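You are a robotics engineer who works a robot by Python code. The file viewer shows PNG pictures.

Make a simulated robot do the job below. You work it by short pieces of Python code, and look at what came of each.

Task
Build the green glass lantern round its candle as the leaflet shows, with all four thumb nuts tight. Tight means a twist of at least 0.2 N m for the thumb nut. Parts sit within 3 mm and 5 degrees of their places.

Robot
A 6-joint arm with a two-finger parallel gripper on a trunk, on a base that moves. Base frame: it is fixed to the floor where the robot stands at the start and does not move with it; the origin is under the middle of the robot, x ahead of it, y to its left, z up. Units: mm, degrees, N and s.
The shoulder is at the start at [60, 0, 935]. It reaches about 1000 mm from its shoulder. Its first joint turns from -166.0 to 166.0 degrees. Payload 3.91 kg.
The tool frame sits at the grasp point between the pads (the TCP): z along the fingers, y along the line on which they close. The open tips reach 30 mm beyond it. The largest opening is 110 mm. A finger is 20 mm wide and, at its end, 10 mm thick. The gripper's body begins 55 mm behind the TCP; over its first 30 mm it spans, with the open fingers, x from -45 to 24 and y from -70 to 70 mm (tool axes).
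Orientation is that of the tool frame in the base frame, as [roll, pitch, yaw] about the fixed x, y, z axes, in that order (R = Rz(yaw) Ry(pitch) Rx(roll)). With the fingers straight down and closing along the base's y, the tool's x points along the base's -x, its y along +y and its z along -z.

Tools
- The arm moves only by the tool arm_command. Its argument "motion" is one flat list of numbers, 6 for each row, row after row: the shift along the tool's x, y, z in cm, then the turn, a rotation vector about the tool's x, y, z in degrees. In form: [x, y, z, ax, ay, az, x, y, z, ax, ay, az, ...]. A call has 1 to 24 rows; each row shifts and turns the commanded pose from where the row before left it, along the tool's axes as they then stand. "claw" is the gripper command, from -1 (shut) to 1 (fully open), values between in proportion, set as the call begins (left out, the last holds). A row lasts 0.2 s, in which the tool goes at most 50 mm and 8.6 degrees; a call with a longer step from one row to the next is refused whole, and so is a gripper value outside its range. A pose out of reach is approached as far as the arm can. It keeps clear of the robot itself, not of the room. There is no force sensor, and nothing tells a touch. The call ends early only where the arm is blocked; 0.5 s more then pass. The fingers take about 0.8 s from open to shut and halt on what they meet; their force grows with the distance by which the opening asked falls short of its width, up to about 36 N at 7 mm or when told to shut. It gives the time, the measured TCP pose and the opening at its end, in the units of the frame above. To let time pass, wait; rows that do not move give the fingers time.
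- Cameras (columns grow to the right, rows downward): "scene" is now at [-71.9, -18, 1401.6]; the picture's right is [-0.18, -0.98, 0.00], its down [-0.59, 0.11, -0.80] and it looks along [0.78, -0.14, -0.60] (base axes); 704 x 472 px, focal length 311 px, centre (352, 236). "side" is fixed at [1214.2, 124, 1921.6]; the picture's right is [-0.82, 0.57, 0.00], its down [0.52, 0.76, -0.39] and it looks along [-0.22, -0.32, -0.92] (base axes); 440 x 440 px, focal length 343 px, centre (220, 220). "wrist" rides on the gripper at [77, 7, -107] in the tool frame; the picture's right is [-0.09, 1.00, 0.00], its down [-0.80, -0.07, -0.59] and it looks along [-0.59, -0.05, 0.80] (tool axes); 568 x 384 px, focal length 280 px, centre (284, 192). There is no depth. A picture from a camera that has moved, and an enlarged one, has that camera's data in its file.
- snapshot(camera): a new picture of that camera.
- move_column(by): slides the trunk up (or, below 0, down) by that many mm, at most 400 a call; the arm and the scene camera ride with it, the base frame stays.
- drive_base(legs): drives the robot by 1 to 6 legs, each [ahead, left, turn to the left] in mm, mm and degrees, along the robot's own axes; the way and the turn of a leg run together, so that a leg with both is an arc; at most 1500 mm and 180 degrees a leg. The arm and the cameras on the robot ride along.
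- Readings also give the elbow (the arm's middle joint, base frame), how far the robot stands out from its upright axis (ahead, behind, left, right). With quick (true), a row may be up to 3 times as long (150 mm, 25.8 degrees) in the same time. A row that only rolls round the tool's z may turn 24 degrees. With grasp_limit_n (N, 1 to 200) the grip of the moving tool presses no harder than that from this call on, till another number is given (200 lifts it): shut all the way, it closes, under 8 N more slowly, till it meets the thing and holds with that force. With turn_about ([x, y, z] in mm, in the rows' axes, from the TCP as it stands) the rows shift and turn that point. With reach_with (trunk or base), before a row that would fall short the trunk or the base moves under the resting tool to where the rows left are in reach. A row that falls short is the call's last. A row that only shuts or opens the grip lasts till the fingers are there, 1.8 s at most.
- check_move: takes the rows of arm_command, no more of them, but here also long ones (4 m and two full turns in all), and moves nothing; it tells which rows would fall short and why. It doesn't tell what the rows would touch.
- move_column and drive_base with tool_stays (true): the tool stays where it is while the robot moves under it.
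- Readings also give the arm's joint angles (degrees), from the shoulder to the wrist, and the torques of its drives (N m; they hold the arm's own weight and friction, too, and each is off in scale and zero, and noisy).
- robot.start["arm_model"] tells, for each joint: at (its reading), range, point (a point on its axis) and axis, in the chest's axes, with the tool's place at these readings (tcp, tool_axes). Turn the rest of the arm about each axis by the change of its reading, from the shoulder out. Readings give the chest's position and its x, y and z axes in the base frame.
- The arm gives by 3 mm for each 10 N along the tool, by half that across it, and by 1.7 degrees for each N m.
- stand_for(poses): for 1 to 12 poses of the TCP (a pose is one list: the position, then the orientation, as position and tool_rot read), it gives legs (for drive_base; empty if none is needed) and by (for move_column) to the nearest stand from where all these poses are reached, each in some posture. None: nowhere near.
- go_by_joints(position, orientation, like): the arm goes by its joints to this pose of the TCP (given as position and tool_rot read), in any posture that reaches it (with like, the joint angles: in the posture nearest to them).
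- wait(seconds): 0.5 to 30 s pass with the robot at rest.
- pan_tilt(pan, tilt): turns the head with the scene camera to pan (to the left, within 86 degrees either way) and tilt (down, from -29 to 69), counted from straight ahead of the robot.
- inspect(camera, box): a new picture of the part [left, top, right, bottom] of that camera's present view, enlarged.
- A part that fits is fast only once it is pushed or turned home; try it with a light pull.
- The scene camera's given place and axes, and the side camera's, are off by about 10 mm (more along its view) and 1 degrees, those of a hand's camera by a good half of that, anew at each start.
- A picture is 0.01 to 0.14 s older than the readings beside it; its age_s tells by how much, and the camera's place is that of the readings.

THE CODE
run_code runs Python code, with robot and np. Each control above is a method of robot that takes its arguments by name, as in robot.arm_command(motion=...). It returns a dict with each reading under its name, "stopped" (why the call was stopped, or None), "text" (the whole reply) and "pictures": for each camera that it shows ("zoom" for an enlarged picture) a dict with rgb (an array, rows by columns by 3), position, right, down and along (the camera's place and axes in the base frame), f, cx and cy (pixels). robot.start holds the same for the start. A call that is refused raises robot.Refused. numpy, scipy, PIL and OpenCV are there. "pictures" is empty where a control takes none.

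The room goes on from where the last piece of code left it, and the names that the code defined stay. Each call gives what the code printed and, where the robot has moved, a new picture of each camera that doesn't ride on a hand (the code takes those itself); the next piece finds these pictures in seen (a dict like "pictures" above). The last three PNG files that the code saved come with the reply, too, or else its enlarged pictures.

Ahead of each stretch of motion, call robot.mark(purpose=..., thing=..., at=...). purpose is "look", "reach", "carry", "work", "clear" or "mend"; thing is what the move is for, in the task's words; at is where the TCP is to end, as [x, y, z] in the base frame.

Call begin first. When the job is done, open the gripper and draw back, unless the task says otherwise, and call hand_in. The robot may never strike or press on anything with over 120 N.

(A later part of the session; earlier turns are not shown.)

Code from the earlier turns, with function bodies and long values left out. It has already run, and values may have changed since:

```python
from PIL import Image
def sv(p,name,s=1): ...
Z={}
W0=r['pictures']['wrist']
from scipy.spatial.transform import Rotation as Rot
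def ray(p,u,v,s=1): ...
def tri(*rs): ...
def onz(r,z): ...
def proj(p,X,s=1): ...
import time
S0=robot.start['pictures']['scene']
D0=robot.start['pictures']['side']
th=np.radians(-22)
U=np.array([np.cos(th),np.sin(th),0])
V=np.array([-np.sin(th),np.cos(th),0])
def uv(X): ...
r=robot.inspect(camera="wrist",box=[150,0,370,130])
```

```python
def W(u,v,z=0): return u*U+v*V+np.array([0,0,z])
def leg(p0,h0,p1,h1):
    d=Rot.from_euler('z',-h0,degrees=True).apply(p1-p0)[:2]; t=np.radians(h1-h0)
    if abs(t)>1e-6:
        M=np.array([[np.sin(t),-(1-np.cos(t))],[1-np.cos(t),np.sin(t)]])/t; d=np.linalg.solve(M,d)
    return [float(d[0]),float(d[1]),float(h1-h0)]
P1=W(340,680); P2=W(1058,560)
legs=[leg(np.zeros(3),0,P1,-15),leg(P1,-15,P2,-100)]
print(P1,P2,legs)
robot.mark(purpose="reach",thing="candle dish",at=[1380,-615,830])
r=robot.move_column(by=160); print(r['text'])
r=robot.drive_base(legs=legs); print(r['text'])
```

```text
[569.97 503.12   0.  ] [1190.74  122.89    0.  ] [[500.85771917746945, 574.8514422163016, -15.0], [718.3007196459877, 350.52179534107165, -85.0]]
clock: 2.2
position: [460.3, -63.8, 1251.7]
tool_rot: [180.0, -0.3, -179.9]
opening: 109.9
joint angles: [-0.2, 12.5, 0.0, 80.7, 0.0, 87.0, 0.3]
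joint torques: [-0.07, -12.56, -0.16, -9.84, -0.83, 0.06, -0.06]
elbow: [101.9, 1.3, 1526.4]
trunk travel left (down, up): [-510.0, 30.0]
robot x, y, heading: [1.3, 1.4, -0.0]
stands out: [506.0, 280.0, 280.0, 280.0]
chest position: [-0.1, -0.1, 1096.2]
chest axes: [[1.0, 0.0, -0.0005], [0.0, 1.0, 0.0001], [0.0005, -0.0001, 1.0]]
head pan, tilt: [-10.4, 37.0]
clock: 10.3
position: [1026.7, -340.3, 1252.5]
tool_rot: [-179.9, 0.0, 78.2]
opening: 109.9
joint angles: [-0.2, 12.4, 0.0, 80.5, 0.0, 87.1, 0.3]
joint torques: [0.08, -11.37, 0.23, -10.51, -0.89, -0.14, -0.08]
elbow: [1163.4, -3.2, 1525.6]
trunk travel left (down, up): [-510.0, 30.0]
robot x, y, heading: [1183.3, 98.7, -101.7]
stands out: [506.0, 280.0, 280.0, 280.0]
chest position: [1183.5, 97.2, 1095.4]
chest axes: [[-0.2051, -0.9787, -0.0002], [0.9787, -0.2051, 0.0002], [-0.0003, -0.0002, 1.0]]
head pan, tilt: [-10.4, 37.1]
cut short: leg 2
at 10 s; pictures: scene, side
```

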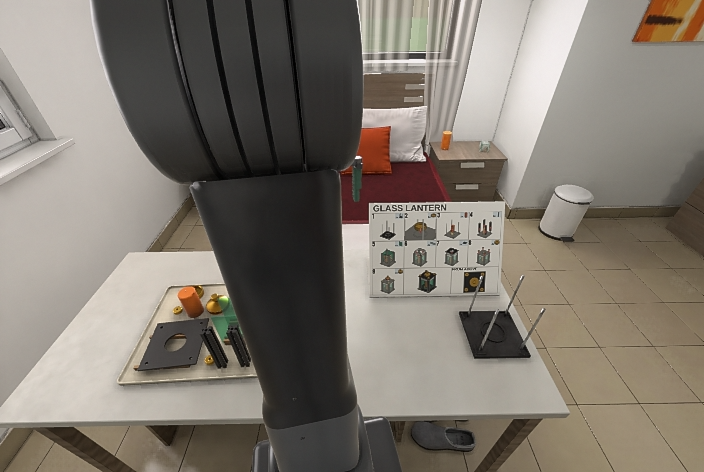

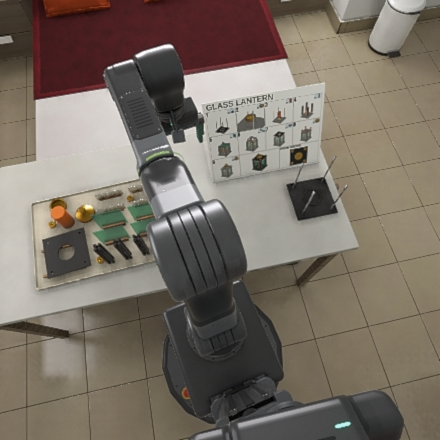

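```python
import cv2
print({k:v for k,v in r.items() if k not in('pictures','text')})
last=r
def zoom(cam,box): return robot.inspect(camera=cam,box=[float(b) for b in box])['pictures']['zoom']
def gray(p): return cv2.cvtColor(p['rgb'],cv2.COLOR_RGB2GRAY).astype(np.float32)
for k,b in [('a',[30,190,103,290]),('c',[275,150,350,225])]:
    z=zoom('side',b); print(k,cv2.phaseCorrelate(gray(Z[k]),gray(z)))
z=zoom('side',[140,230,300,390]); sv(z,'a.png',2)
z=zoom('scene',[220,360,460,472]); sv(z,'b.png',1.6)
z=zoom('side',[140,80,215,155]); sv(z,'c.png',2.4); Z['cam']=z
print(uv(np.array([1183.3,98.7,0])))
```

```text
{'stopped': None, 'clock': 10.3, 'position': [1026.7, -340.3, 1252.5], 'tool_rot': [-179.9, 0.0, 78.2], 'opening': 109.9, 'joint angles': [-0.2, 12.4, 0.0, 80.5, 0.0, 87.1, 0.3], 'joint torques': [0.08, -11.37, 0.23, -10.51, -0.89, -0.14, -0.08], 'elbow': [1163.4, -3.2, 1525.6], 'trunk travel left (down, up)': [-510.0, 30.0], 'robot x, y, heading': [1183.3, 98.7, -101.7], 'stands out': [506.0, 280.0, 280.0, 280.0], 'chest position': [1183.5, 97.2, 1095.4], 'chest axes': [[-0.2051, -0.9787, -0.0002], [0.9787, -0.2051, 0.0002], [-0.0003, -0.0002, 1.0]], 'head pan, tilt': [-10.4, 37.1], 'cut short': 'leg 2'}
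a ((0.00564793393394325, -0.0029984330522836444), 0.9922532555097415)
c ((-0.014164096243035829, 0.006660610866674688), 0.8640287746476538)
[1060.16  534.79    0.  ]
at 10 s; pictures: a.png, b.png, c.png
```

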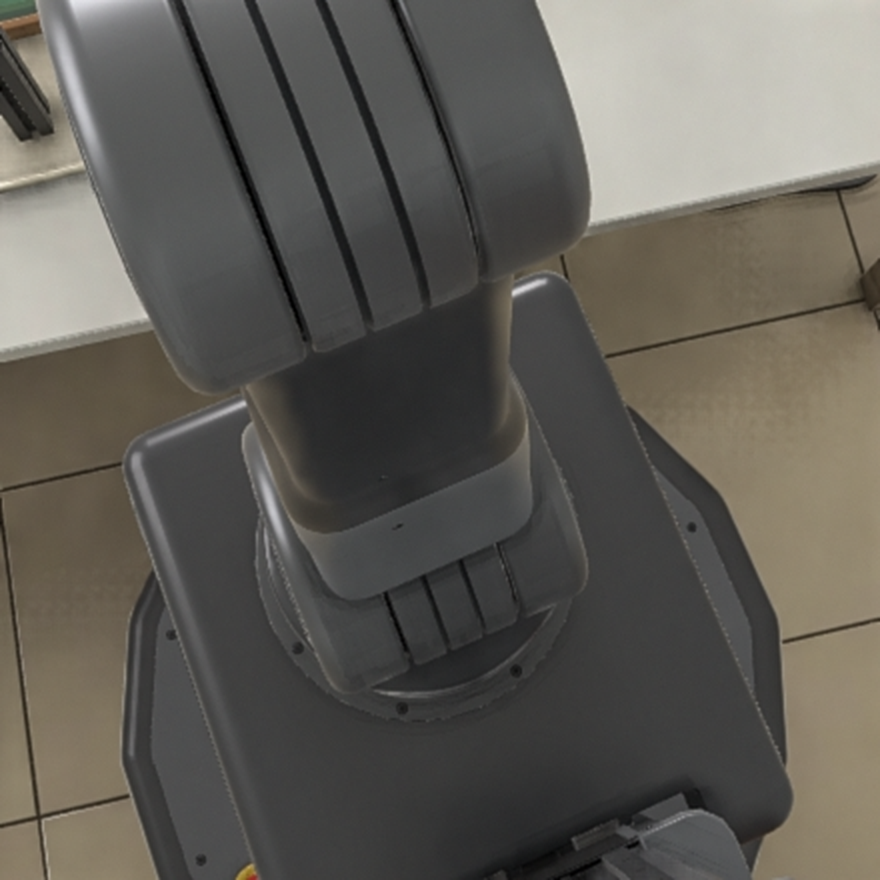

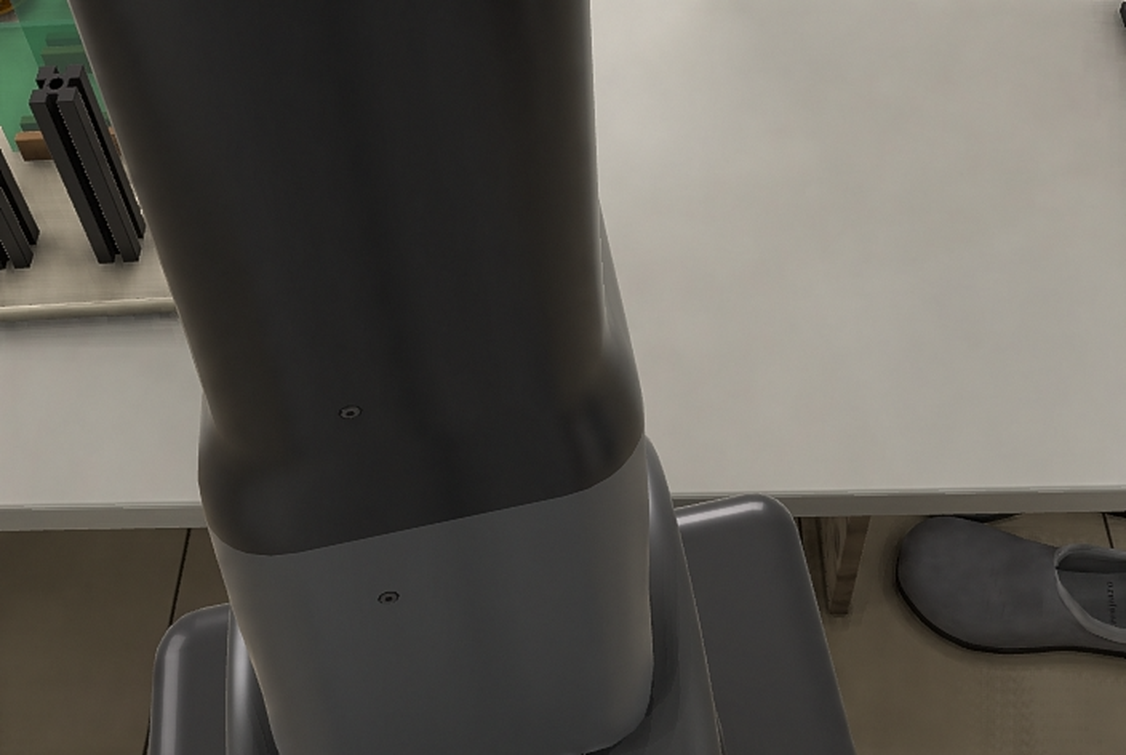

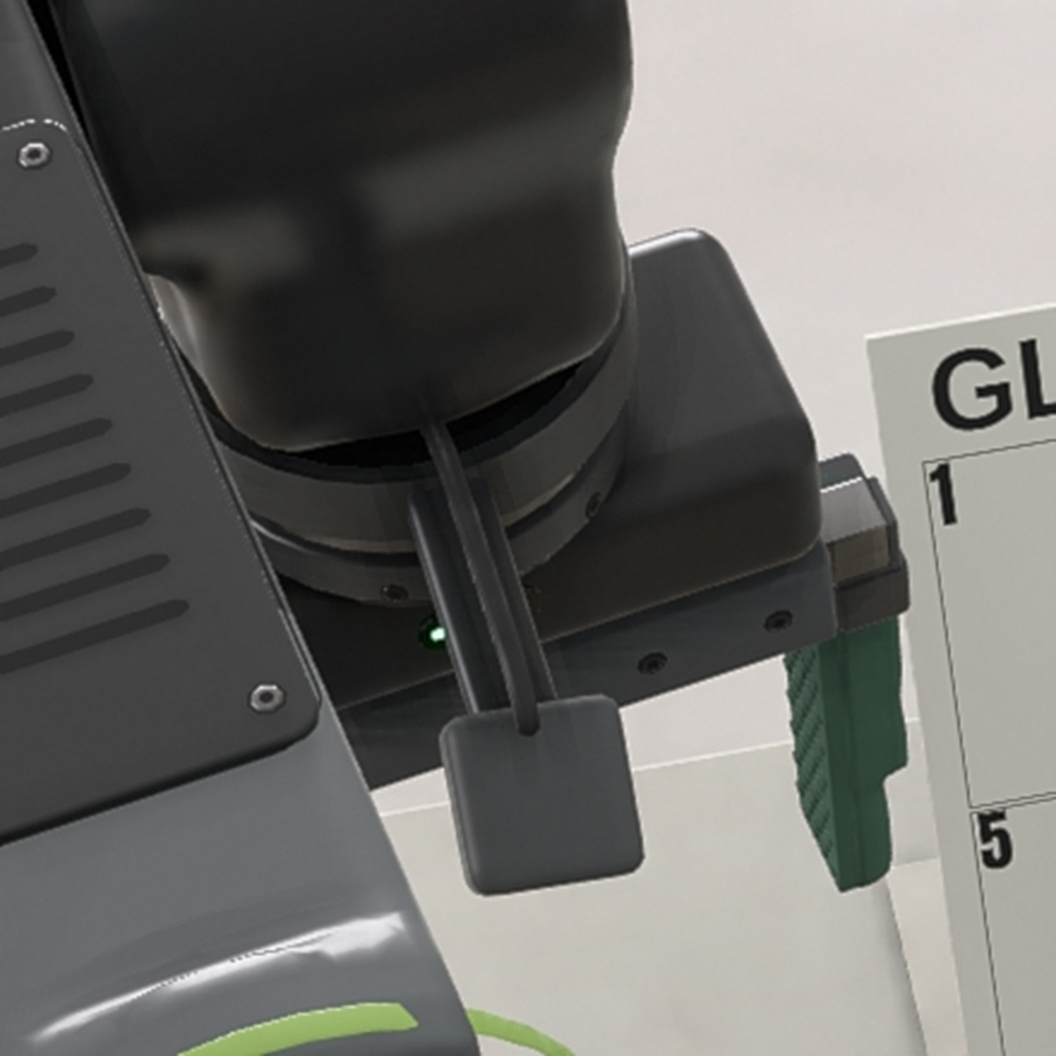

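```python
SZ={'scene':(704,472),'side':(440,440),'wrist':(568,384)}
def mosaic(cam,k=3,box=None):
    """stitched k-times picture (of the box) as one pinhole picture"""
    w,h=SZ[cam]
    if box is None: box=[0,0,w,h]
    tw,thh=w/k,h/k
    nx=max(1,int(np.ceil((box[2]-box[0])/tw-1e-6))); ny=max(1,int(np.ceil((box[3]-box[1])/thh-1e-6)))
    x0=min(max(box[0],0),w-nx*tw); y0=min(max(box[1],0),h-ny*thh)
    img=np.zeros((ny*h,nx*w,3),np.uint8); P=None
    for j in range(ny):
        for i in range(nx):
            z=zoom(cam,[x0+i*tw,y0+j*thh,x0+(i+1)*tw,y0+(j+1)*thh])
            if P is None: P=dict(z)
            ex=(P['cx']-i*w-z['cx'],P['cy']-j*h-z['cy'],z['f']-P['f'])
            if max(map(abs,ex))>0.25: print('tile off',i,j,ex)
            img[j*h:(j+1)*h,i*w:(i+1)*w]=z['rgb']
    P['rgb']=img; P['cam']=cam; P['tcp']=np.array(last['position']); P['rot']=np.array(last['tool_rot'])
    return P
t=time.time(); M={}
M['w0']=mosaic('wrist',4); print(time.time()-t)
sv(M['w0'],'a.png',0.6)
M['sc_tray']=mosaic('scene',4,[110,275,286,393]); sv(M['sc_tray'],'b.png',2)
M['sc_base']=mosaic('scene',4,[420,260,596,378]); sv(M['sc_base'],'c.png',2)
for k in M: print({a:b for a,b in M[k].items() if a!='rgb'})
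```

```text
13.120421648025513
{'position': array([1049. , -267.8, 1359.3]), 'right': array([ 0.96, -0.29, -0.  ]), 'down': array([-0.23, -0.77,  0.59]), 'along': array([-0.17, -0.57, -0.8 ]), 'f': 1121.0, 'cx': 1136.0, 'cy': 768.0, 'age_s': 0.035, 'cam': 'wrist', 'tcp': array([1026.7, -340.3, 1252.5]), 'rot': array([-179.9,    0. ,   78.2])}
{'position': array([1180.5,  171.4, 1561.6]), 'right': array([-0.93,  0.38, -0.  ]), 'down': array([ 0.23,  0.56, -0.8 ]), 'along': array([-0.3 , -0.74, -0.6 ]), 'f': 1242.5, 'cx': 968.0, 'cy': -156.0, 'age_s': 0.029, 'cam': 'scene', 'tcp': array([1026.7, -340.3, 1252.5]), 'rot': array([-179.9,    0. ,   78.2])}
{'position': array([1180.5,  171.4, 1561.6]), 'right': array([-0.93,  0.38, -0.  ]), 'down': array([ 0.23,  0.56, -0.8 ]), 'along': array([-0.3 , -0.74, -0.6 ]), 'f': 1242.5, 'cx': -272.0, 'cy': -96.0, 'age_s': 0.029, 'cam': 'scene', 'tcp': array([1026.7, -340.3, 1252.5]), 'rot': array([-179.9,    0. ,   78.2])}
at 10 s; pictures: a.png, b.png, c.png
```

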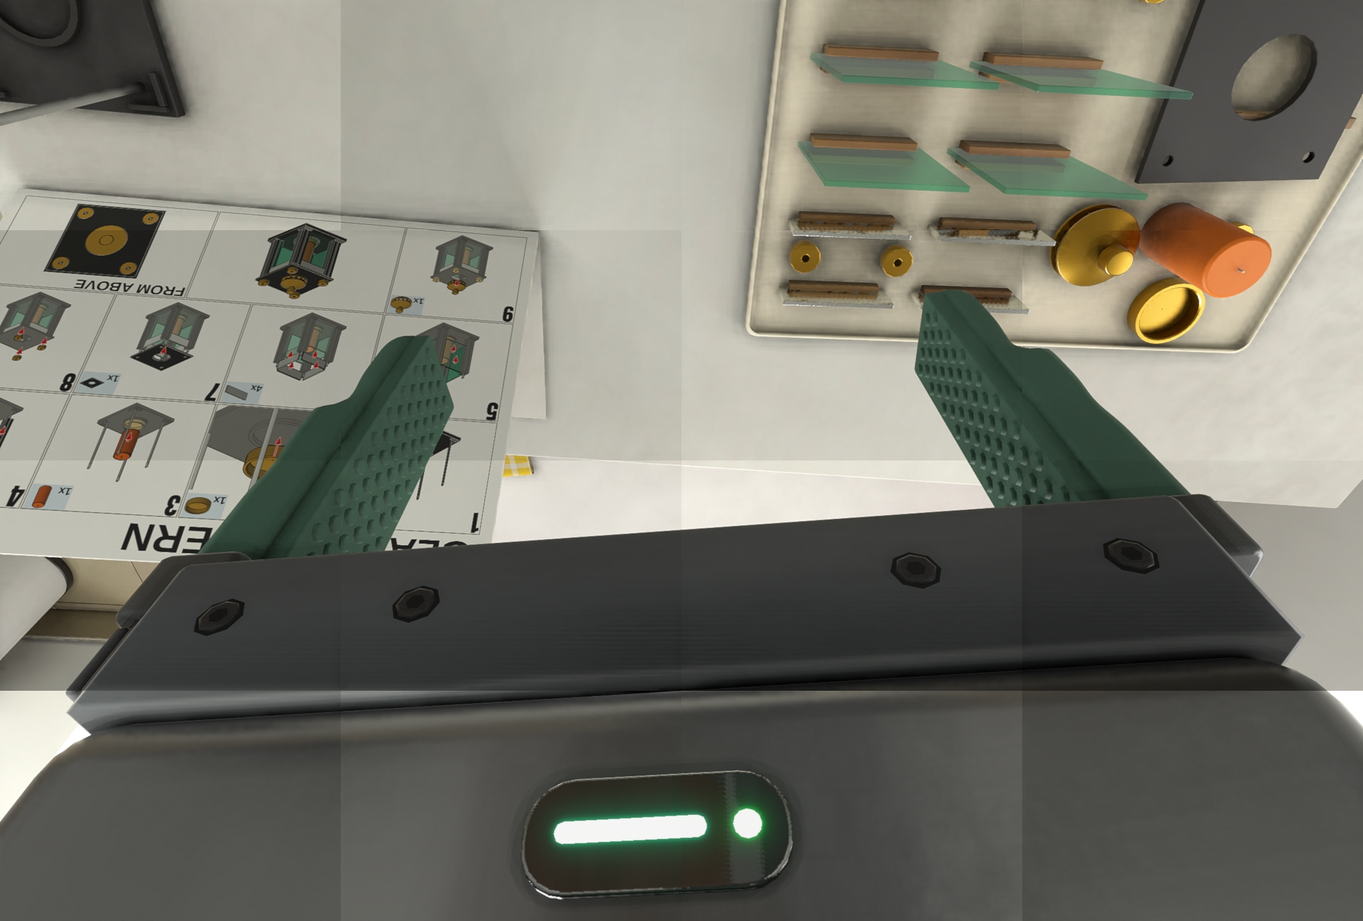

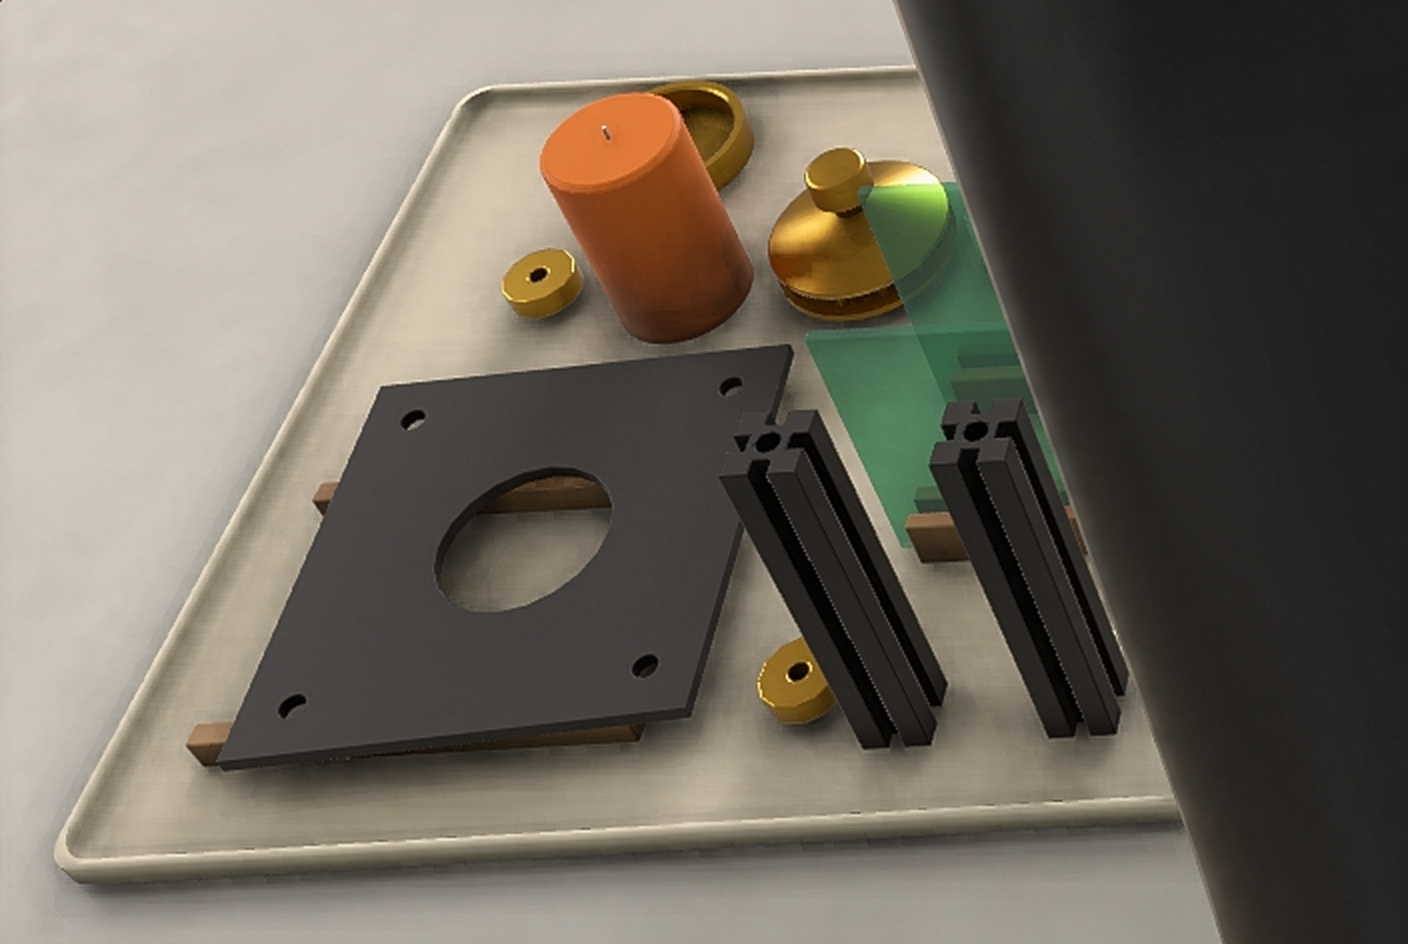

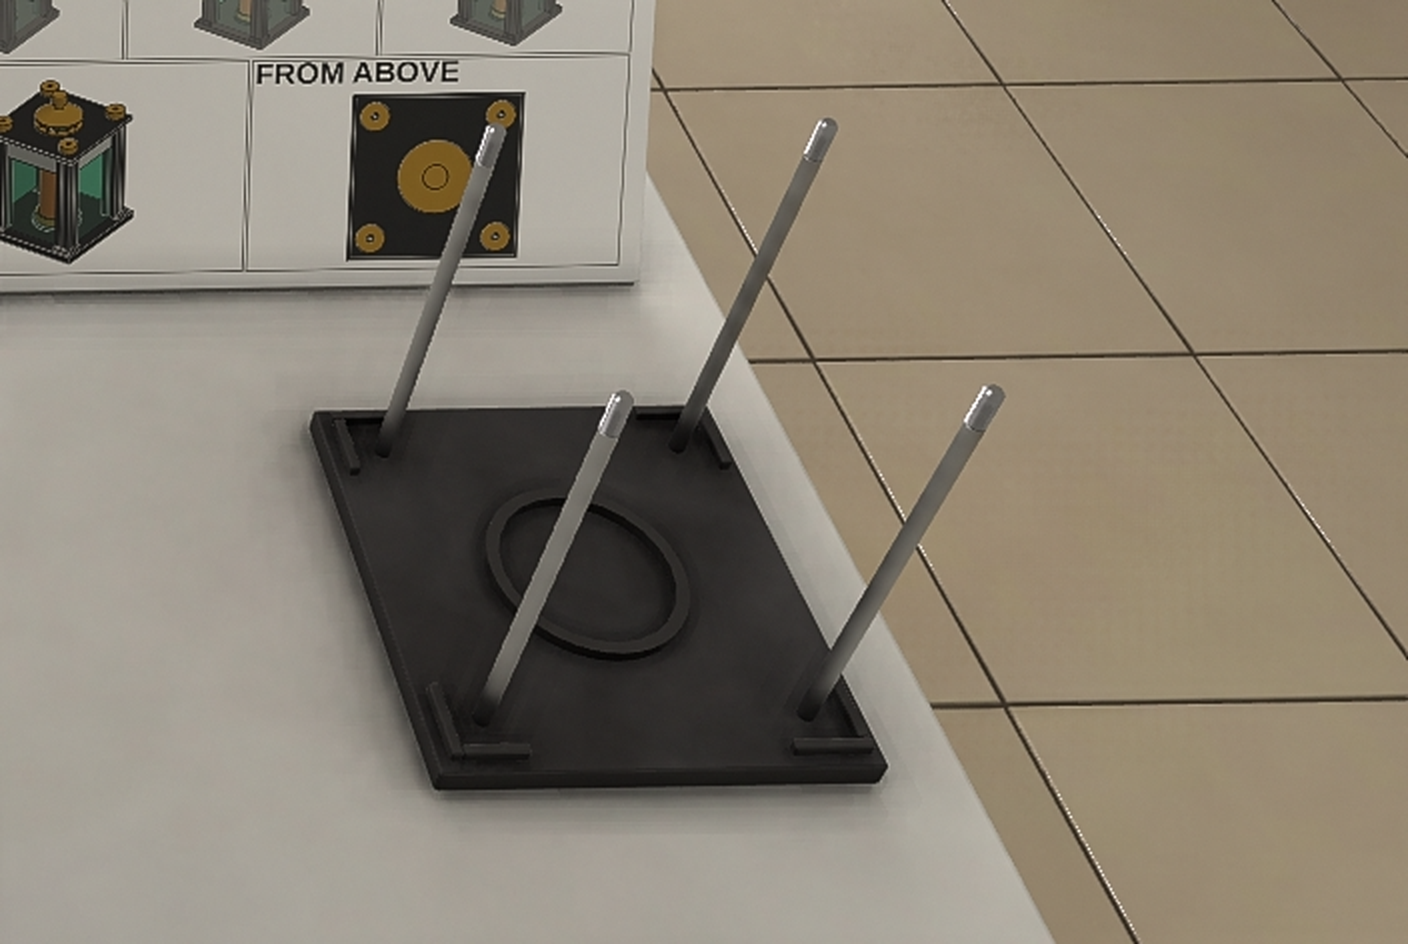

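```python
from scipy.optimize import least_squares
PIC={'a':Z['a'],'b':Z['b'],'c':Z['c'],'s1':Z['s1'],'s2':Z['s2'],'W0':W0,'w0':M['w0'],'sc_tray':M['sc_tray'],'sc_base':M['sc_base']}
CAM={'a':'side','b':'side','c':'side','s1':'scene','s2':'scene','W0':'wrist','w0':'wrist','sc_tray':'scene','sc_base':'scene'}
STOP={'a':None,'b':None,'c':None,'s1':'S0','s2':'S0','W0':'W0','w0':'w0','sc_tray':'S1','sc_base':'S1'}
OBS=[]
def add(pic,s,sig=1.5,**kw):
    for n,(u,v) in kw.items(): OBS.append((pic,n,u/s,v/s,sig/s))
add('c',2.4,2,At=(402,176),Bt=(852,91),Ct=(551,590),Dt=(1019,496),Ab=(258,527),Bb=(655,450),Cb=(385,900),Db=(795,817),ring=(526,663))
add('s2',1.8,2,At=(755,91),Bt=(708,278),Ct=(425,62),Ab=(734,500),Bb=(690,706),Cb=(440,467),ring=(558,573))
add('sc_base',2,2,At=(496,130),Bt=(828,124),Ct=(622,398),Dt=(992,392),Ab=(384,451),Bb=(678,446),Cb=(482,718),Db=(807,714),ring=(587,570))
add('W0',2,1.5,Dt=(544,413),Bb=(410,242),Ab=(388,362),Cb=(516,390),ring=(468,317))
add('a',2.4,1.5,La=(328,554),Lb=(665,453),Lc=(375,868),Ld=(724,761),Ka=(271,524),Kb=(708,395),Kc=(329,933),Kd=(786,792),n3=(372,361),n4=(882,733),candle=(432,238),cap=(686,201),p4=(849,599),dish=(439,168))
add('b',2.4,1.5,n4=(196,922),p4=(162,791),p3=(371,739),p2=(579,689),p1=(783,639),n1=(741,223),n2=(513,275))
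add('s1',1.8,1.5,La=(684,298),Lc=(459,294),Ld=(451,378),candle=(834,208),cap=(849,337),p4=(415,145),p3=(399,191),p2=(382,241),p1=(365,294),n1=(886,661),n2=(887,577),dish=(965,352))
add('sc_tray',2,1.5,La=(413,420),Lb=(731,386),Lc=(292,705),Ld=(645,666),Ka=(381,387),Kb=(789,345),Kc=(220,763),Kd=(688,709),n3=(538,274),n4=(798,671),candle=(607,139),cap=(835,171),p4=(768,442),p3=(975,430))
add('w0',0.6,1.2,n1=(805,258),n2=(896,262),dish=(1167,314),candle=(1238,268),cap=(1118,263),Lb=(1168,160),La=(1308,157),Ab=(137,92))
COR={'side':np.zeros(6),'scene':np.zeros(6),'wrist':np.zeros(6)}
def camR(p):
    R=np.stack([p['right'],p['down'],p['along']],1); u,s,vt=np.linalg.svd(R); return u@vt
def corr(p,c,e=None):
    R=camR(p); q=dict(p); pos=p['position']+R@c[:3]; R2=R@Rot.from_rotvec(np.radians(c[3:])).as_matrix()
    if e is not None:
        pos=pos+e[:3]; R2=Rot.from_rotvec(np.radians(e[3:])).as_matrix()@R2
    q['position']=pos; q['right'],q['down'],q['along']=R2.T; return q
PT={}; EST={}
def BA(extra=None,verbose=True):
    global PT,EST
    names=sorted({o[1] for o in OBS}); stops=sorted({s for s in STOP.values() if s})
    for n in names:
        if n not in PT: PT[n]=tri(*[ray(corr(PIC[o[0]],COR[CAM[o[0]]]),o[2],o[3]) for o in OBS if o[1]==n])[0]
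    cams=list(COR)
    x0=np.concatenate([COR[c] for c in cams]+[EST.get(s,np.zeros(6)) for s in stops]+[PT[n] for n in names])
    bypic={}
    for o in OBS: bypic.setdefault(o[0],[]).append(o)
    def un(x):
        C={c:x[6*i:6*i+6] for i,c in enumerate(cams)}; k=18
        E={s:x[k+6*i:k+6*i+6] for i,s in enumerate(stops)}; k+=6*len(stops)
        P={n:x[k+3*i:k+3*i+3] for i,n in enumerate(names)}
        return C,E,P
    def res(x,det=False):
        C,E,P=un(x); out=[]; D=[]
        for pic,os in bypic.items():
            q=corr(PIC[pic],C[CAM[pic]],E.get(STOP[pic]))
            a=np.array([o[2:] for o in os]); e=(proj(q,np.array([P[o[1]] for o in os]))-a[:,:2])/a[:,2:3]
            out.append(e.ravel())
            if det: D+=[(pic,o[1],ee) for o,ee in zip(os,e)]
        if det: return D
        for c in cams: out.append(C[c]/(np.array([7,7,12,.8,.8,.8])*(0.55 if c=='wrist' else 1)))
        for s in stops: out.append(E[s]/(np.array([2,2,1,.12,.12,.2]) if s in('S0','W0') else np.array([.7,.7,.7,.12,.12,.12])))
        if extra: out.append(np.array(extra(C,E,P)))
        return np.concatenate(out)
    s=least_squares(res,x0,loss='soft_l1',f_scale=2)
    C,E,P=un(s.x); COR.update(C); EST=E; PT.update(P)
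    cov=np.linalg.inv(s.jac.T@s.jac); sd=np.sqrt(np.diag(cov))
    if verbose:
        print('cost',s.cost,len(s.fun)-len(x0))
        for i,c in enumerate(cams): print(c,C[c],'+-',sd[6*i:6*i+6])
        for d in res(s.x,True):
            if np.abs(d[2]).max()>2.5: print('out',d)
    return un(sd)
def ex(C,E,P):
    o=[]
    for g in [['At','Bt','Ct','Dt'],['Ab','Bb','Cb','Db'],['p1','p2','p3','p4'],['n1','n2','n3','n4'],['La','Lb','Lc','Ld','Ka','Kb','Kc','Kd']]:
        z=np.array([P[n][2] for n in g]); o+=list((z-z.mean())/0.3)
    for k in 'ABCD': o+=list((P[k+'t']-P[k+'b'])[:2]/0.4)
    return o
sd=BA(ex)
for n in PT: print(n,PT[n],uv(PT[n]),sd[2][n])
print(EST)
```

```text
cost 36.331592527835824 118
side [ 1.54 -1.66  4.4   0.01 -0.21 -0.39] +- [3.79 3.94 6.63 0.13 0.14 0.25]
scene [ 1.3   8.03 -1.77 -1.17 -0.04  0.57] +- [3.73 4.2  5.46 0.13 0.23 0.19]
wrist [-0.97  4.31  1.65  0.13  0.64  0.52] +- [2.58 3.51 4.41 0.29 0.22 0.25]
out ('W0', 'Ab', array([ 3.06, -2.84]))
out ('W0', 'ring', array([-1.01,  2.72]))
Ab [ 645.67 -227.88  790.95] [684.03  30.58 790.95] [1.71 1.7  5.66]
At [ 645.74 -227.84  961.02] [684.07  30.65 961.02] [1.7  1.69 5.08]
Bb [ 543.55 -186.66  790.79] [573.89  30.55 790.79] [1.91 1.87 5.66]
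Bt [ 543.7  -186.81  961.02] [574.09  30.47 961.02] [1.9  1.85 5.08]
Cb [ 686.86 -125.55  790.89] [683.87 140.89 790.89] [1.96 2.16 5.65]
Ct [ 686.96 -125.65  960.93] [684.01 140.84 960.93] [1.95 2.14 5.07]
Db [584.45 -84.5  790.83] [573.55 140.6  790.83] [2.14 2.29 5.66]
Dt [584.46 -84.77 960.82] [573.66 140.34 960.82] [2.12 2.28 5.07]
Ka [1496.59 -549.83  804.82] [1593.58   50.83  804.82] [5.72 4.39 6.04]
Kb [1358.91 -511.35  804.82] [1451.52   34.94  804.82] [4.8  3.79 6.04]
Kc [1534.44 -412.15  804.75] [1577.1   192.67  804.75] [5.84 4.43 6.04]
Kd [1396.53 -373.49  804.76] [1434.75  176.86  804.76] [4.91 3.85 6.04]
La [1485.17 -529.77  804.84] [1575.48   65.16  804.84] [5.64 4.3  6.04]
Lb [1379.49 -500.45  804.87] [1466.52   52.76  804.87] [4.92 3.84 6.04]
Lc [1514.52 -423.95  804.83] [1563.05  174.26  804.83] [5.71 4.35 6.04]
Ld [1408.74 -394.22  804.81] [1453.84  162.21  804.81] [5.   3.9  6.03]
candle [1398.97 -569.72  874.18] [1510.52   -4.17  874.18] [5.08 3.98 5.78]
cap [1330.78 -557.64  839.7 ] [1442.78  -18.52  839.7 ] [4.66 3.68 5.87]
dish [1399.08 -641.99  800.58] [1537.7   -71.14  800.58] [5.27 4.18 6.15]
n1 [1094.7  -497.16  799.64] [1201.23  -50.88  799.64] [3.24 2.64 5.86]
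n2 [1169.57 -523.76  799.67] [1280.61  -47.49  799.67] [3.68 2.96 5.87]
n3 [1447.11 -588.41  799.67] [1562.16   -3.47  799.67] [5.43 4.17 5.88]
n4 [1363.68 -376.71  799.67] [1405.5   161.56  799.67] [4.68 3.66 5.88]
p1 [1165.86 -297.36  936.53] [1192.36  161.03  936.53] [3.43 2.95 5.34]
p2 [1222.26 -316.83  936.51] [1251.94  164.11  936.51] [3.74 3.14 5.35]
p3 [1278.91 -336.89  936.54] [1311.99  166.72  936.54] [4.05 3.35 5.36]
p4 [1335.32 -356.49  936.46] [1371.62  169.69  936.46] [4.39 3.56 5.37]
ring [ 614.4  -156.28  793.39] [628.2   85.26 793.39] [1.94 2.01 5.66]
{'S0': array([-0.12, -0.01, -0.48,  0.01,  0.05,  0.05]), 'S1': array([ 0.  ,  0.03,  0.18, -0.03, -0.  , -0.02]), 'W0': array([ 0.65, -0.03, -0.06,  0.04,  0.06, -0.01]), 'w0': array([-0.04, -0.02,  0.09, -0.05, -0.  , -0.  ])}
at 10 s; pictures: none, as the robot has not moved
```

```python
def crop(p,box,s,name=None,gamma=1,marks=None,lines=None,grid=0):
    """box in the picture's own px; returns a pinhole picture scaled by s"""
    x0,y0,x1,y1=box
    A=np.array([[s,0,(0.5-x0)*s-0.5],[0,s,(0.5-y0)*s-0.5]],float)
    src=p['rgb']
    if s<0.7: src=cv2.GaussianBlur(src,(0,0),0.4/s)
    im=cv2.warpAffine(src,A,(int((x1-x0)*s),int((y1-y0)*s)),flags=cv2.INTER_CUBIC)
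    if gamma!=1: im=(255*(im/255.)**gamma).astype(np.uint8)
    q=dict(p); q['rgb']=im; q['f']=p['f']*s; q['cx']=(p['cx']-x0)*s; q['cy']=(p['cy']-y0)*s
    if name: Image.fromarray(im).save(name)
    return q
FL=crop(M['w0'],[300,520,800,970],2,'a.png',0.6)
FR=crop(M['w0'],[1500,450,2000,900],2,'b.png',0.6)
```

```text
at 10 s; pictures: a.png, b.png
```

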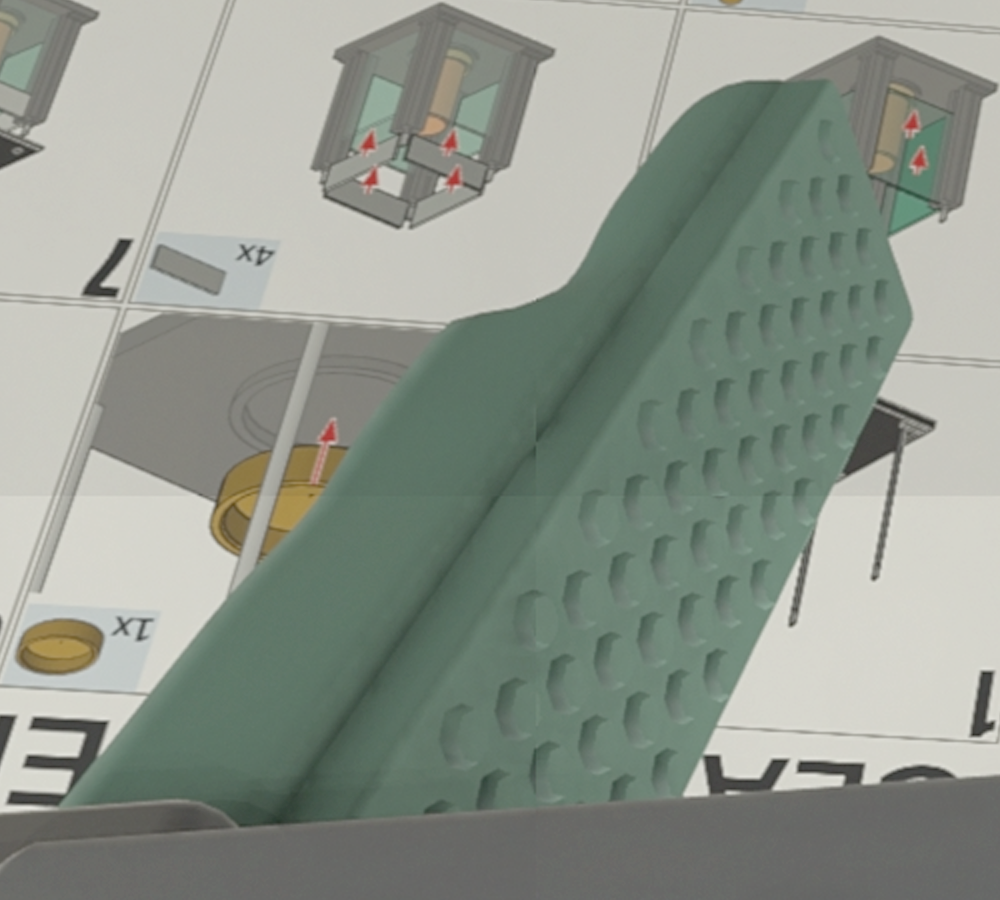

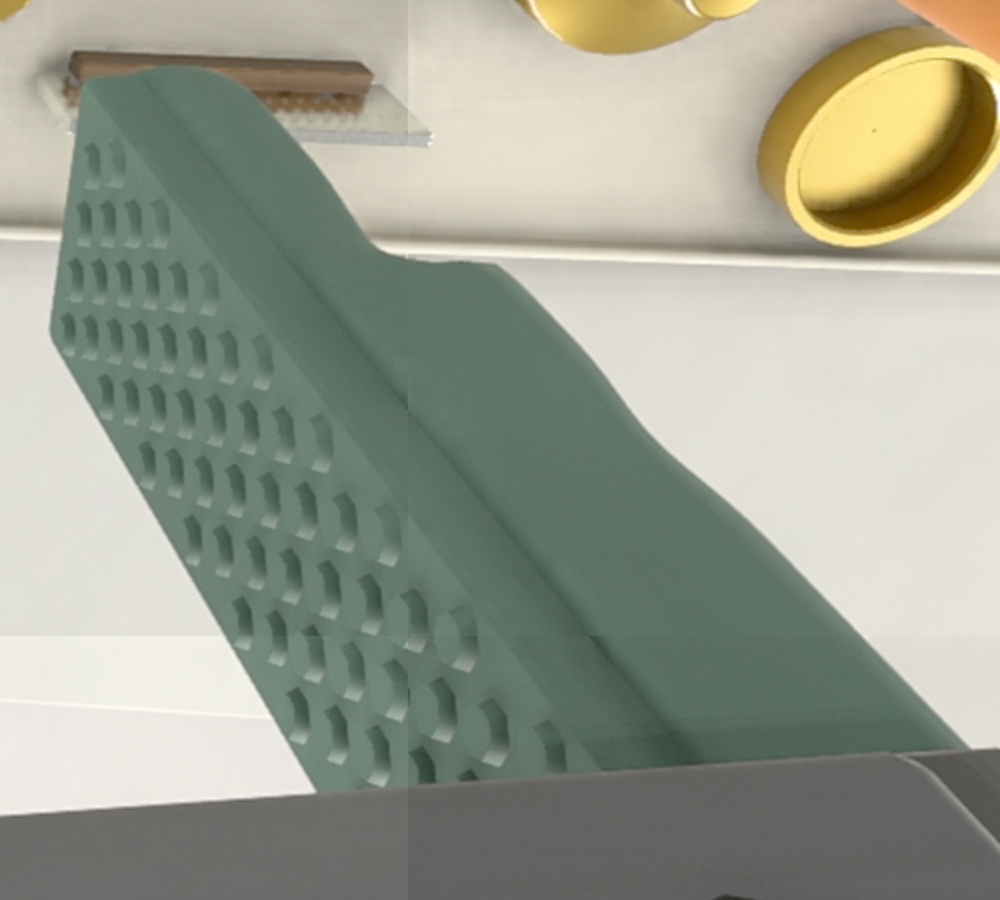

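```python
def Rm(rpy): return Rot.from_euler('xyz',rpy,degrees=True).as_matrix()
for p,rr in [(W0,robot.start),(M['w0'],last)]:
    Rt=Rm(rr['tool_rot']); print(Rt.T@(p['position']-np.array(rr['position']))); print(np.round(Rt.T@camR(p),4).tolist())
Rt=Rm(last['tool_rot']); CT0=Rt.T@(M['w0']['position']-np.array(last['position'])); CR0=Rt.T@camR(M['w0'])
def toolcam(p,c):
    q=dict(p); q['position']=CT0; q['right'],q['down'],q['along']=CR0.T; return corr(q,c)
def dline(q,A,B,uvp):
    a,b=proj(q,np.array([A,B],float)); d=(b-a)/np.linalg.norm(b-a); e=np.array(uvp)-a; return d[0]*e[1]-d[1]*e[0]
def fing(c,w=10,h=55):
    L=toolcam(FL,c); R=toolcam(FR,c); o=[]
    o+=list(proj(L,[w,-h,30])-(829,80))+list(proj(L,[-w,-h,30])-(914,322))
    o+=list(proj(R,[w,h,30])-(85,80))+list(proj(R,[-w,h,30])-(49,335))
    o+=[dline(L,[w,-h,30],[w,-h,0],(355,818)),dline(L,[-w,-h,30],[-w,-h,0],(683,795)),dline(R,[w,h,30],[w,h,0],(603,770)),dline(R,[-w,h,30],[-w,h,0],(318,793))]
    return np.array(o)
print(fing(np.zeros(6))); print(fing(COR['wrist']))
s=least_squares(fing,np.zeros(6)); print(s.x,s.fun, np.sqrt(np.diag(np.linalg.inv(s.jac.T@s.jac)))*3)
s=least_squares(lambda x:fing(x[:6],x[6]),np.r_[np.zeros(6),10]); print(s.x,s.fun, np.sqrt(np.diag(np.linalg.inv(s.jac.T@s.jac)))*3)
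```

```text
[  77.      7.21 -107.51]
[[-0.0871, -0.8016, -0.5915], [0.9962, -0.0703, -0.0514], [-0.0004, -0.5937, 0.8047]]
[  75.53    6.82 -106.81]
[[-0.0885, -0.8015, -0.5914], [0.9961, -0.0711, -0.0527], [0.0002, -0.5937, 0.8047]]
[ 21.21  57.6   19.71  60.71  11.74  63.53  11.14  72.64  53.61  47.85 -50.43 -39.39]
[ -5.49   0.6   -3.78  11.36   1.87  -8.67   2.08   7.62 -13.35   2.3   28.13   4.82]
[-0.61  2.51  0.74 -0.66  0.53  0.32] [-1.28 -4.74  0.31  3.47  1.16 -7.64 -0.09  6.21 -1.96  6.3   2.94 -7.6 ] [0.47 0.44 0.24 0.16 0.17 0.09]
[-0.52  3.23  0.8  -0.39  0.49  0.31  9.57] [ 1.28  1.17 -1.24 -0.97 -0.21 -1.54  0.66  1.16  0.54 -0.74  0.57 -1.1 ] [0.47 0.46 0.24 0.17 0.18 0.09 0.08]
at 10 s; pictures: none, as the robot has not moved
```

```python
_a=np.radians(5);_b=np.arctan2(0.5937,0.8047)
NR=Rot.from_euler('z',5,degrees=True).as_matrix()@np.array([[0,-np.cos(_b),-np.sin(_b)],[1,0,0],[0,-np.sin(_b),np.cos(_b)]])
NT=np.array([76.8,6.8,-107.1]); print(np.round(NR,4))
CT0=NT;CR0=NR
TB=np.stack([U,V,[0,0,1]],1)   # table axes in base
LOG=[]
def toolpose(p):
    R=camR(p)@NR.T; return p['position']-R@NT,R
def Rphi(phi): return Rm([180,0,phi-22])
def phi_of(R): x=TB.T@R[:,0]; return np.degrees(np.arctan2(x[1],x[0]))
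def tilt_of(R): z=TB.T@R[:,2]; return np.degrees(z[:2])
def now():
    return toolpose(robot.snapshot(camera='wrist')['pictures']['wrist'])
p,R=now(); CMD={'p':uv(p),'phi':phi_of(R),'R':R.copy(),'tilt':np.zeros(2)}
def Rfull(phi,tilt):  # tilt: lean of the tool's z toward +u,+v in degrees
    return Rot.from_rotvec(TB@np.radians([tilt[1],-tilt[0],0])).as_matrix()@Rphi(phi)
def plan(wps,blend=40,v=48,w=8.3,acc=0.4,vend=None):
    """wps: (u,v,z[,phi]) table frame; phi None -> spread along the path"""
    P=[np.r_[CMD['p'],CMD['phi']]]+[np.array(list(q[:3])+[q[3] if len(q)>3 and q[3] is not None else np.nan],float) for q in wps]
    P=np.array(P)
    if np.isnan(P[-1,3]): P[-1,3]=P[~np.isnan(P[:,3]),3][-1]
    s=np.r_[0,np.cumsum(np.linalg.norm(np.diff(P[:,:3],axis=0),axis=1)+1e-6)]; ok=~np.isnan(P[:,3]); P[:,3]=np.interp(s,s[ok],P[ok,3])
    pts=[P[0]]
    bl=np.broadcast_to(blend,(max(len(P)-2,0),))
    for i in range(1,len(P)-1):
        l0,l1=s[i]-s[i-1],s[i+1]-s[i]
        a=P[i]+(P[i-1]-P[i])*min(bl[i-1]/l0,0.5 if i>1 else 1); b=P[i]+(P[i+1]-P[i])*min(bl[i-1]/l1,0.5 if i<len(P)-2 else 1)
        for t in np.linspace(0,1,12): pts.append((1-t)**2*a+2*t*(1-t)*P[i]+t*t*b)
    pts.append(P[-1]); pts=np.array(pts); d=np.diff(pts,axis=0)
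    m=np.r_[0,np.cumsum(np.maximum(np.linalg.norm(d[:,:3],axis=1)/v,np.abs(d[:,3])/w)+1e-9)]; L=m[-1]
    n=max(1,int(np.ceil(L)))
    while True:
        k=np.arange(n); sp=np.minimum(1,np.minimum((k+1)*acc,(n-k)*(vend or acc)))
        if sp.sum()>=L-1e-9: break
        n+=1
    t=np.cumsum(sp)/sp.sum()*L
    return np.stack([np.interp(t,m,pts[:,j]) for j in range(4)],1)
def rows_of(Q,tilt=None):
    p=TB@CMD['p']; R=CMD['R']; rows=[]; t0=CMD['tilt']; t1=t0 if tilt is None else np.array(tilt,float)
    for i,q in enumerate(Q):
        p2=TB@q[:3]; R2=Rfull(q[3],t0+(t1-t0)*(i+1)/len(Q))
        rows.append(np.r_[R.T@(p2-p)/10,np.degrees(Rot.from_matrix(R.T@R2).as_rotvec())]); p,R=p2,R2
    return np.array(rows),R,t1
def claw_of(mm): return float(np.clip(mm/55-1,-1,1))
def report(r,quiet=False):
    global last
    last=r; p,R=now(); e=uv(p)-CMD['p']; ph=(phi_of(R)-CMD['phi']+180)%360-180
    LOG.append((r['clock'],CMD['p'].copy(),CMD['phi'],p,R,r['position'],r['tool_rot'],r['joint angles'],r['joint torques'],r['opening']))
    if not quiet or r['stopped']:
        print('t',r['clock'],'at',uv(p),'err',e,'dphi %.2f'%ph,'tilt',tilt_of(R),'open',r['opening'],'STOP '+str(r['stopped']) if r['stopped'] else '',{k:r[k] for k in r if 'short' in k} or '')
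        print('   J',r['joint angles'],'T',r['joint torques'],'trunk',r['trunk travel left (down, up)'])
    return e,ph
def run(Q,grip=None,tilt=None,pre=0,post=0,quiet=False,**kw):
    rows,R,t1=rows_of(Q,tilt)
    rows=np.r_[np.zeros((pre,6)),rows,np.zeros((post,6))]
    assert len(rows)<=24,len(rows)
    if grip is not None: kw['claw']=claw_of(grip)
    r=robot.arm_command(motion=[float(x) for x in np.round(rows.ravel(),5)],**kw)
    CMD.update(p=Q[-1,:3].copy(),phi=float(Q[-1,3]),R=R,tilt=t1)
    return report(r,quiet)
def go(*wps,grip=None,tilt=None,pre=0,post=0,quiet=False,lim=None,check=False,**kw):
    Q=plan(wps,**kw)
    if check:
        c=robot.check_move(motion=[float(x) for x in rows_of(Q,tilt)[0].ravel()]); print(len(Q),'rows',c['text']); return Q
    return run(Q,grip,tilt,pre,post,quiet,**({'grasp_limit_n':lim} if lim else {}))
def fingers(mm,lim=None,quiet=False):
    r=robot.arm_command(motion=[0]*6,claw=claw_of(mm),**({'grasp_limit_n':lim} if lim else {})); return report(r,quiet)
def mark(purpose,thing,at): robot.mark(purpose=purpose,thing=thing,at=[round(float(x),1) for x in TB@np.array(at[:3],float)])
def ex2(C,E,P): return ex(C,E,P)+list(fing(C['wrist'],9.57)/3)
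STOP['w0']=None
sd=BA(ex2)
for n in ['dish','candle','ring','n1','Ab','At']: print(n,uv(PT[n]),sd[2][n])
print(CMD)
d=uv(PT['dish'])
Q=go((d[0],d[1],1060,90),(d[0],d[1],935,90),blend=120,check=True); print(Q)
```

```text
[[-0.09 -0.8  -0.59]
 [ 1.   -0.07 -0.05]
 [ 0.   -0.59  0.8 ]]
cost 40.47617723290061 130
side [ 1.69 -4.23  8.6   0.06 -0.17 -0.38] +- [2.58 2.8  2.68 0.12 0.12 0.11]
scene [ 2.51  5.98  2.29 -1.16 -0.01  0.56] +- [2.13 2.   2.31 0.12 0.15 0.12]
wrist [-0.45  4.66  1.59 -0.17  0.46  0.41] +- [0.33 0.37 0.24 0.13 0.12 0.08]
out ('W0', 'Ab', array([ 3.25, -3.3 ]))
out ('W0', 'Cb', array([ 0.1 , -2.87]))
dish [1533.12  -72.63  803.88] [2.46 2.06 2.6 ]
candle [1506.18   -5.93  877.01] [2.33 1.84 2.25]
ring [628.47  83.17 796.92] [1.37 1.29 1.96]
n1 [1198.58  -52.42  802.92] [1.41 1.37 2.18]
Ab [683.96  28.74 794.54] [1.22 1.13 1.86]
At [684.01  28.83 963.46] [1.22 1.13 1.46]
{'p': array([1079.54,   67.82, 1252.22]), 'phi': np.float64(100.12232880739464), 'R': array([[ 0.21,  0.98, -0.  ],
       [ 0.98, -0.21,  0.  ],
       [-0.  , -0.  , -1.  ]]), 'tilt': array([0., 0.])}
15 rows every row is in reach
[[1095.67   62.83 1245.38   99.76]
 [1127.93   52.84 1231.71   99.04]
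 [1168.26   40.35 1214.62   98.14]
 [1208.6    27.86 1197.52   97.24]
 [1248.93   15.37 1180.43   96.34]
 [1289.26    2.88 1163.34   95.44]
 [1329.59   -9.61 1146.25   94.54]
 [1369.92  -22.09 1129.16   93.64]
 [1410.25  -34.58 1112.07   92.74]
 [1449.91  -46.86 1093.45   91.86]
 [1485.18  -57.78 1067.03   91.07]
 [1512.16  -66.14 1031.56   90.47]
 [1527.72  -70.95  989.21   90.12]
 [1532.57  -72.46  953.21   90.01]
 [1533.12  -72.63  935.     90.  ]]
at 10 s; pictures: scene, side
```

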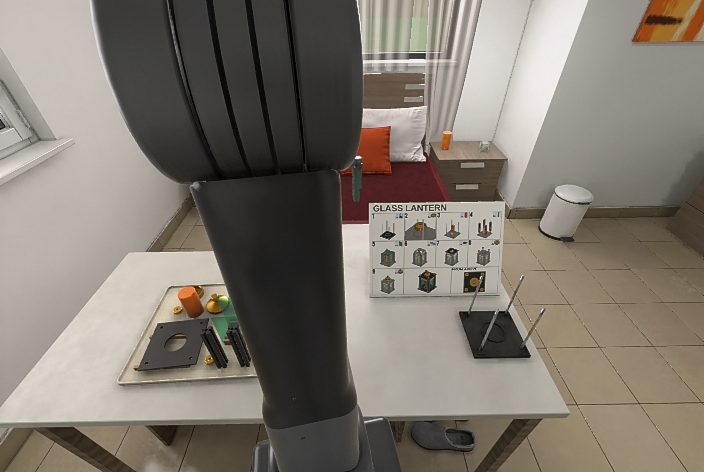

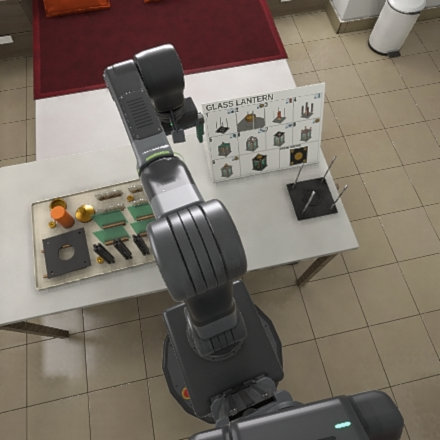

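```python
mark('reach','candle dish',(d[0],d[1],822))
go((d[0],d[1],1060,90),(d[0],d[1],935,90),blend=120,grip=84)
def wshot(k=4,box=[71,0,497,192]):
    p=mosaic('wrist',k,box); p['open']=last['opening']; return p
M['w1']=wshot(); sv(M['w1'],'a.png',0.9)
```

```text
t 14.5 at [1534.35  -71.39  932.83] err [ 1.23  1.24 -2.17] dphi 0.13 tilt [0.09 0.19] open 84.1  
   J [-35.1, 68.8, 0.0, 38.7, 0.3, 72.5, 45.0] T [0.51, -31.56, -0.13, -9.01, -0.84, 0.06, -0.17] trunk [-510.0, 30.0]
at 15 s; pictures: scene, side, a.png
```

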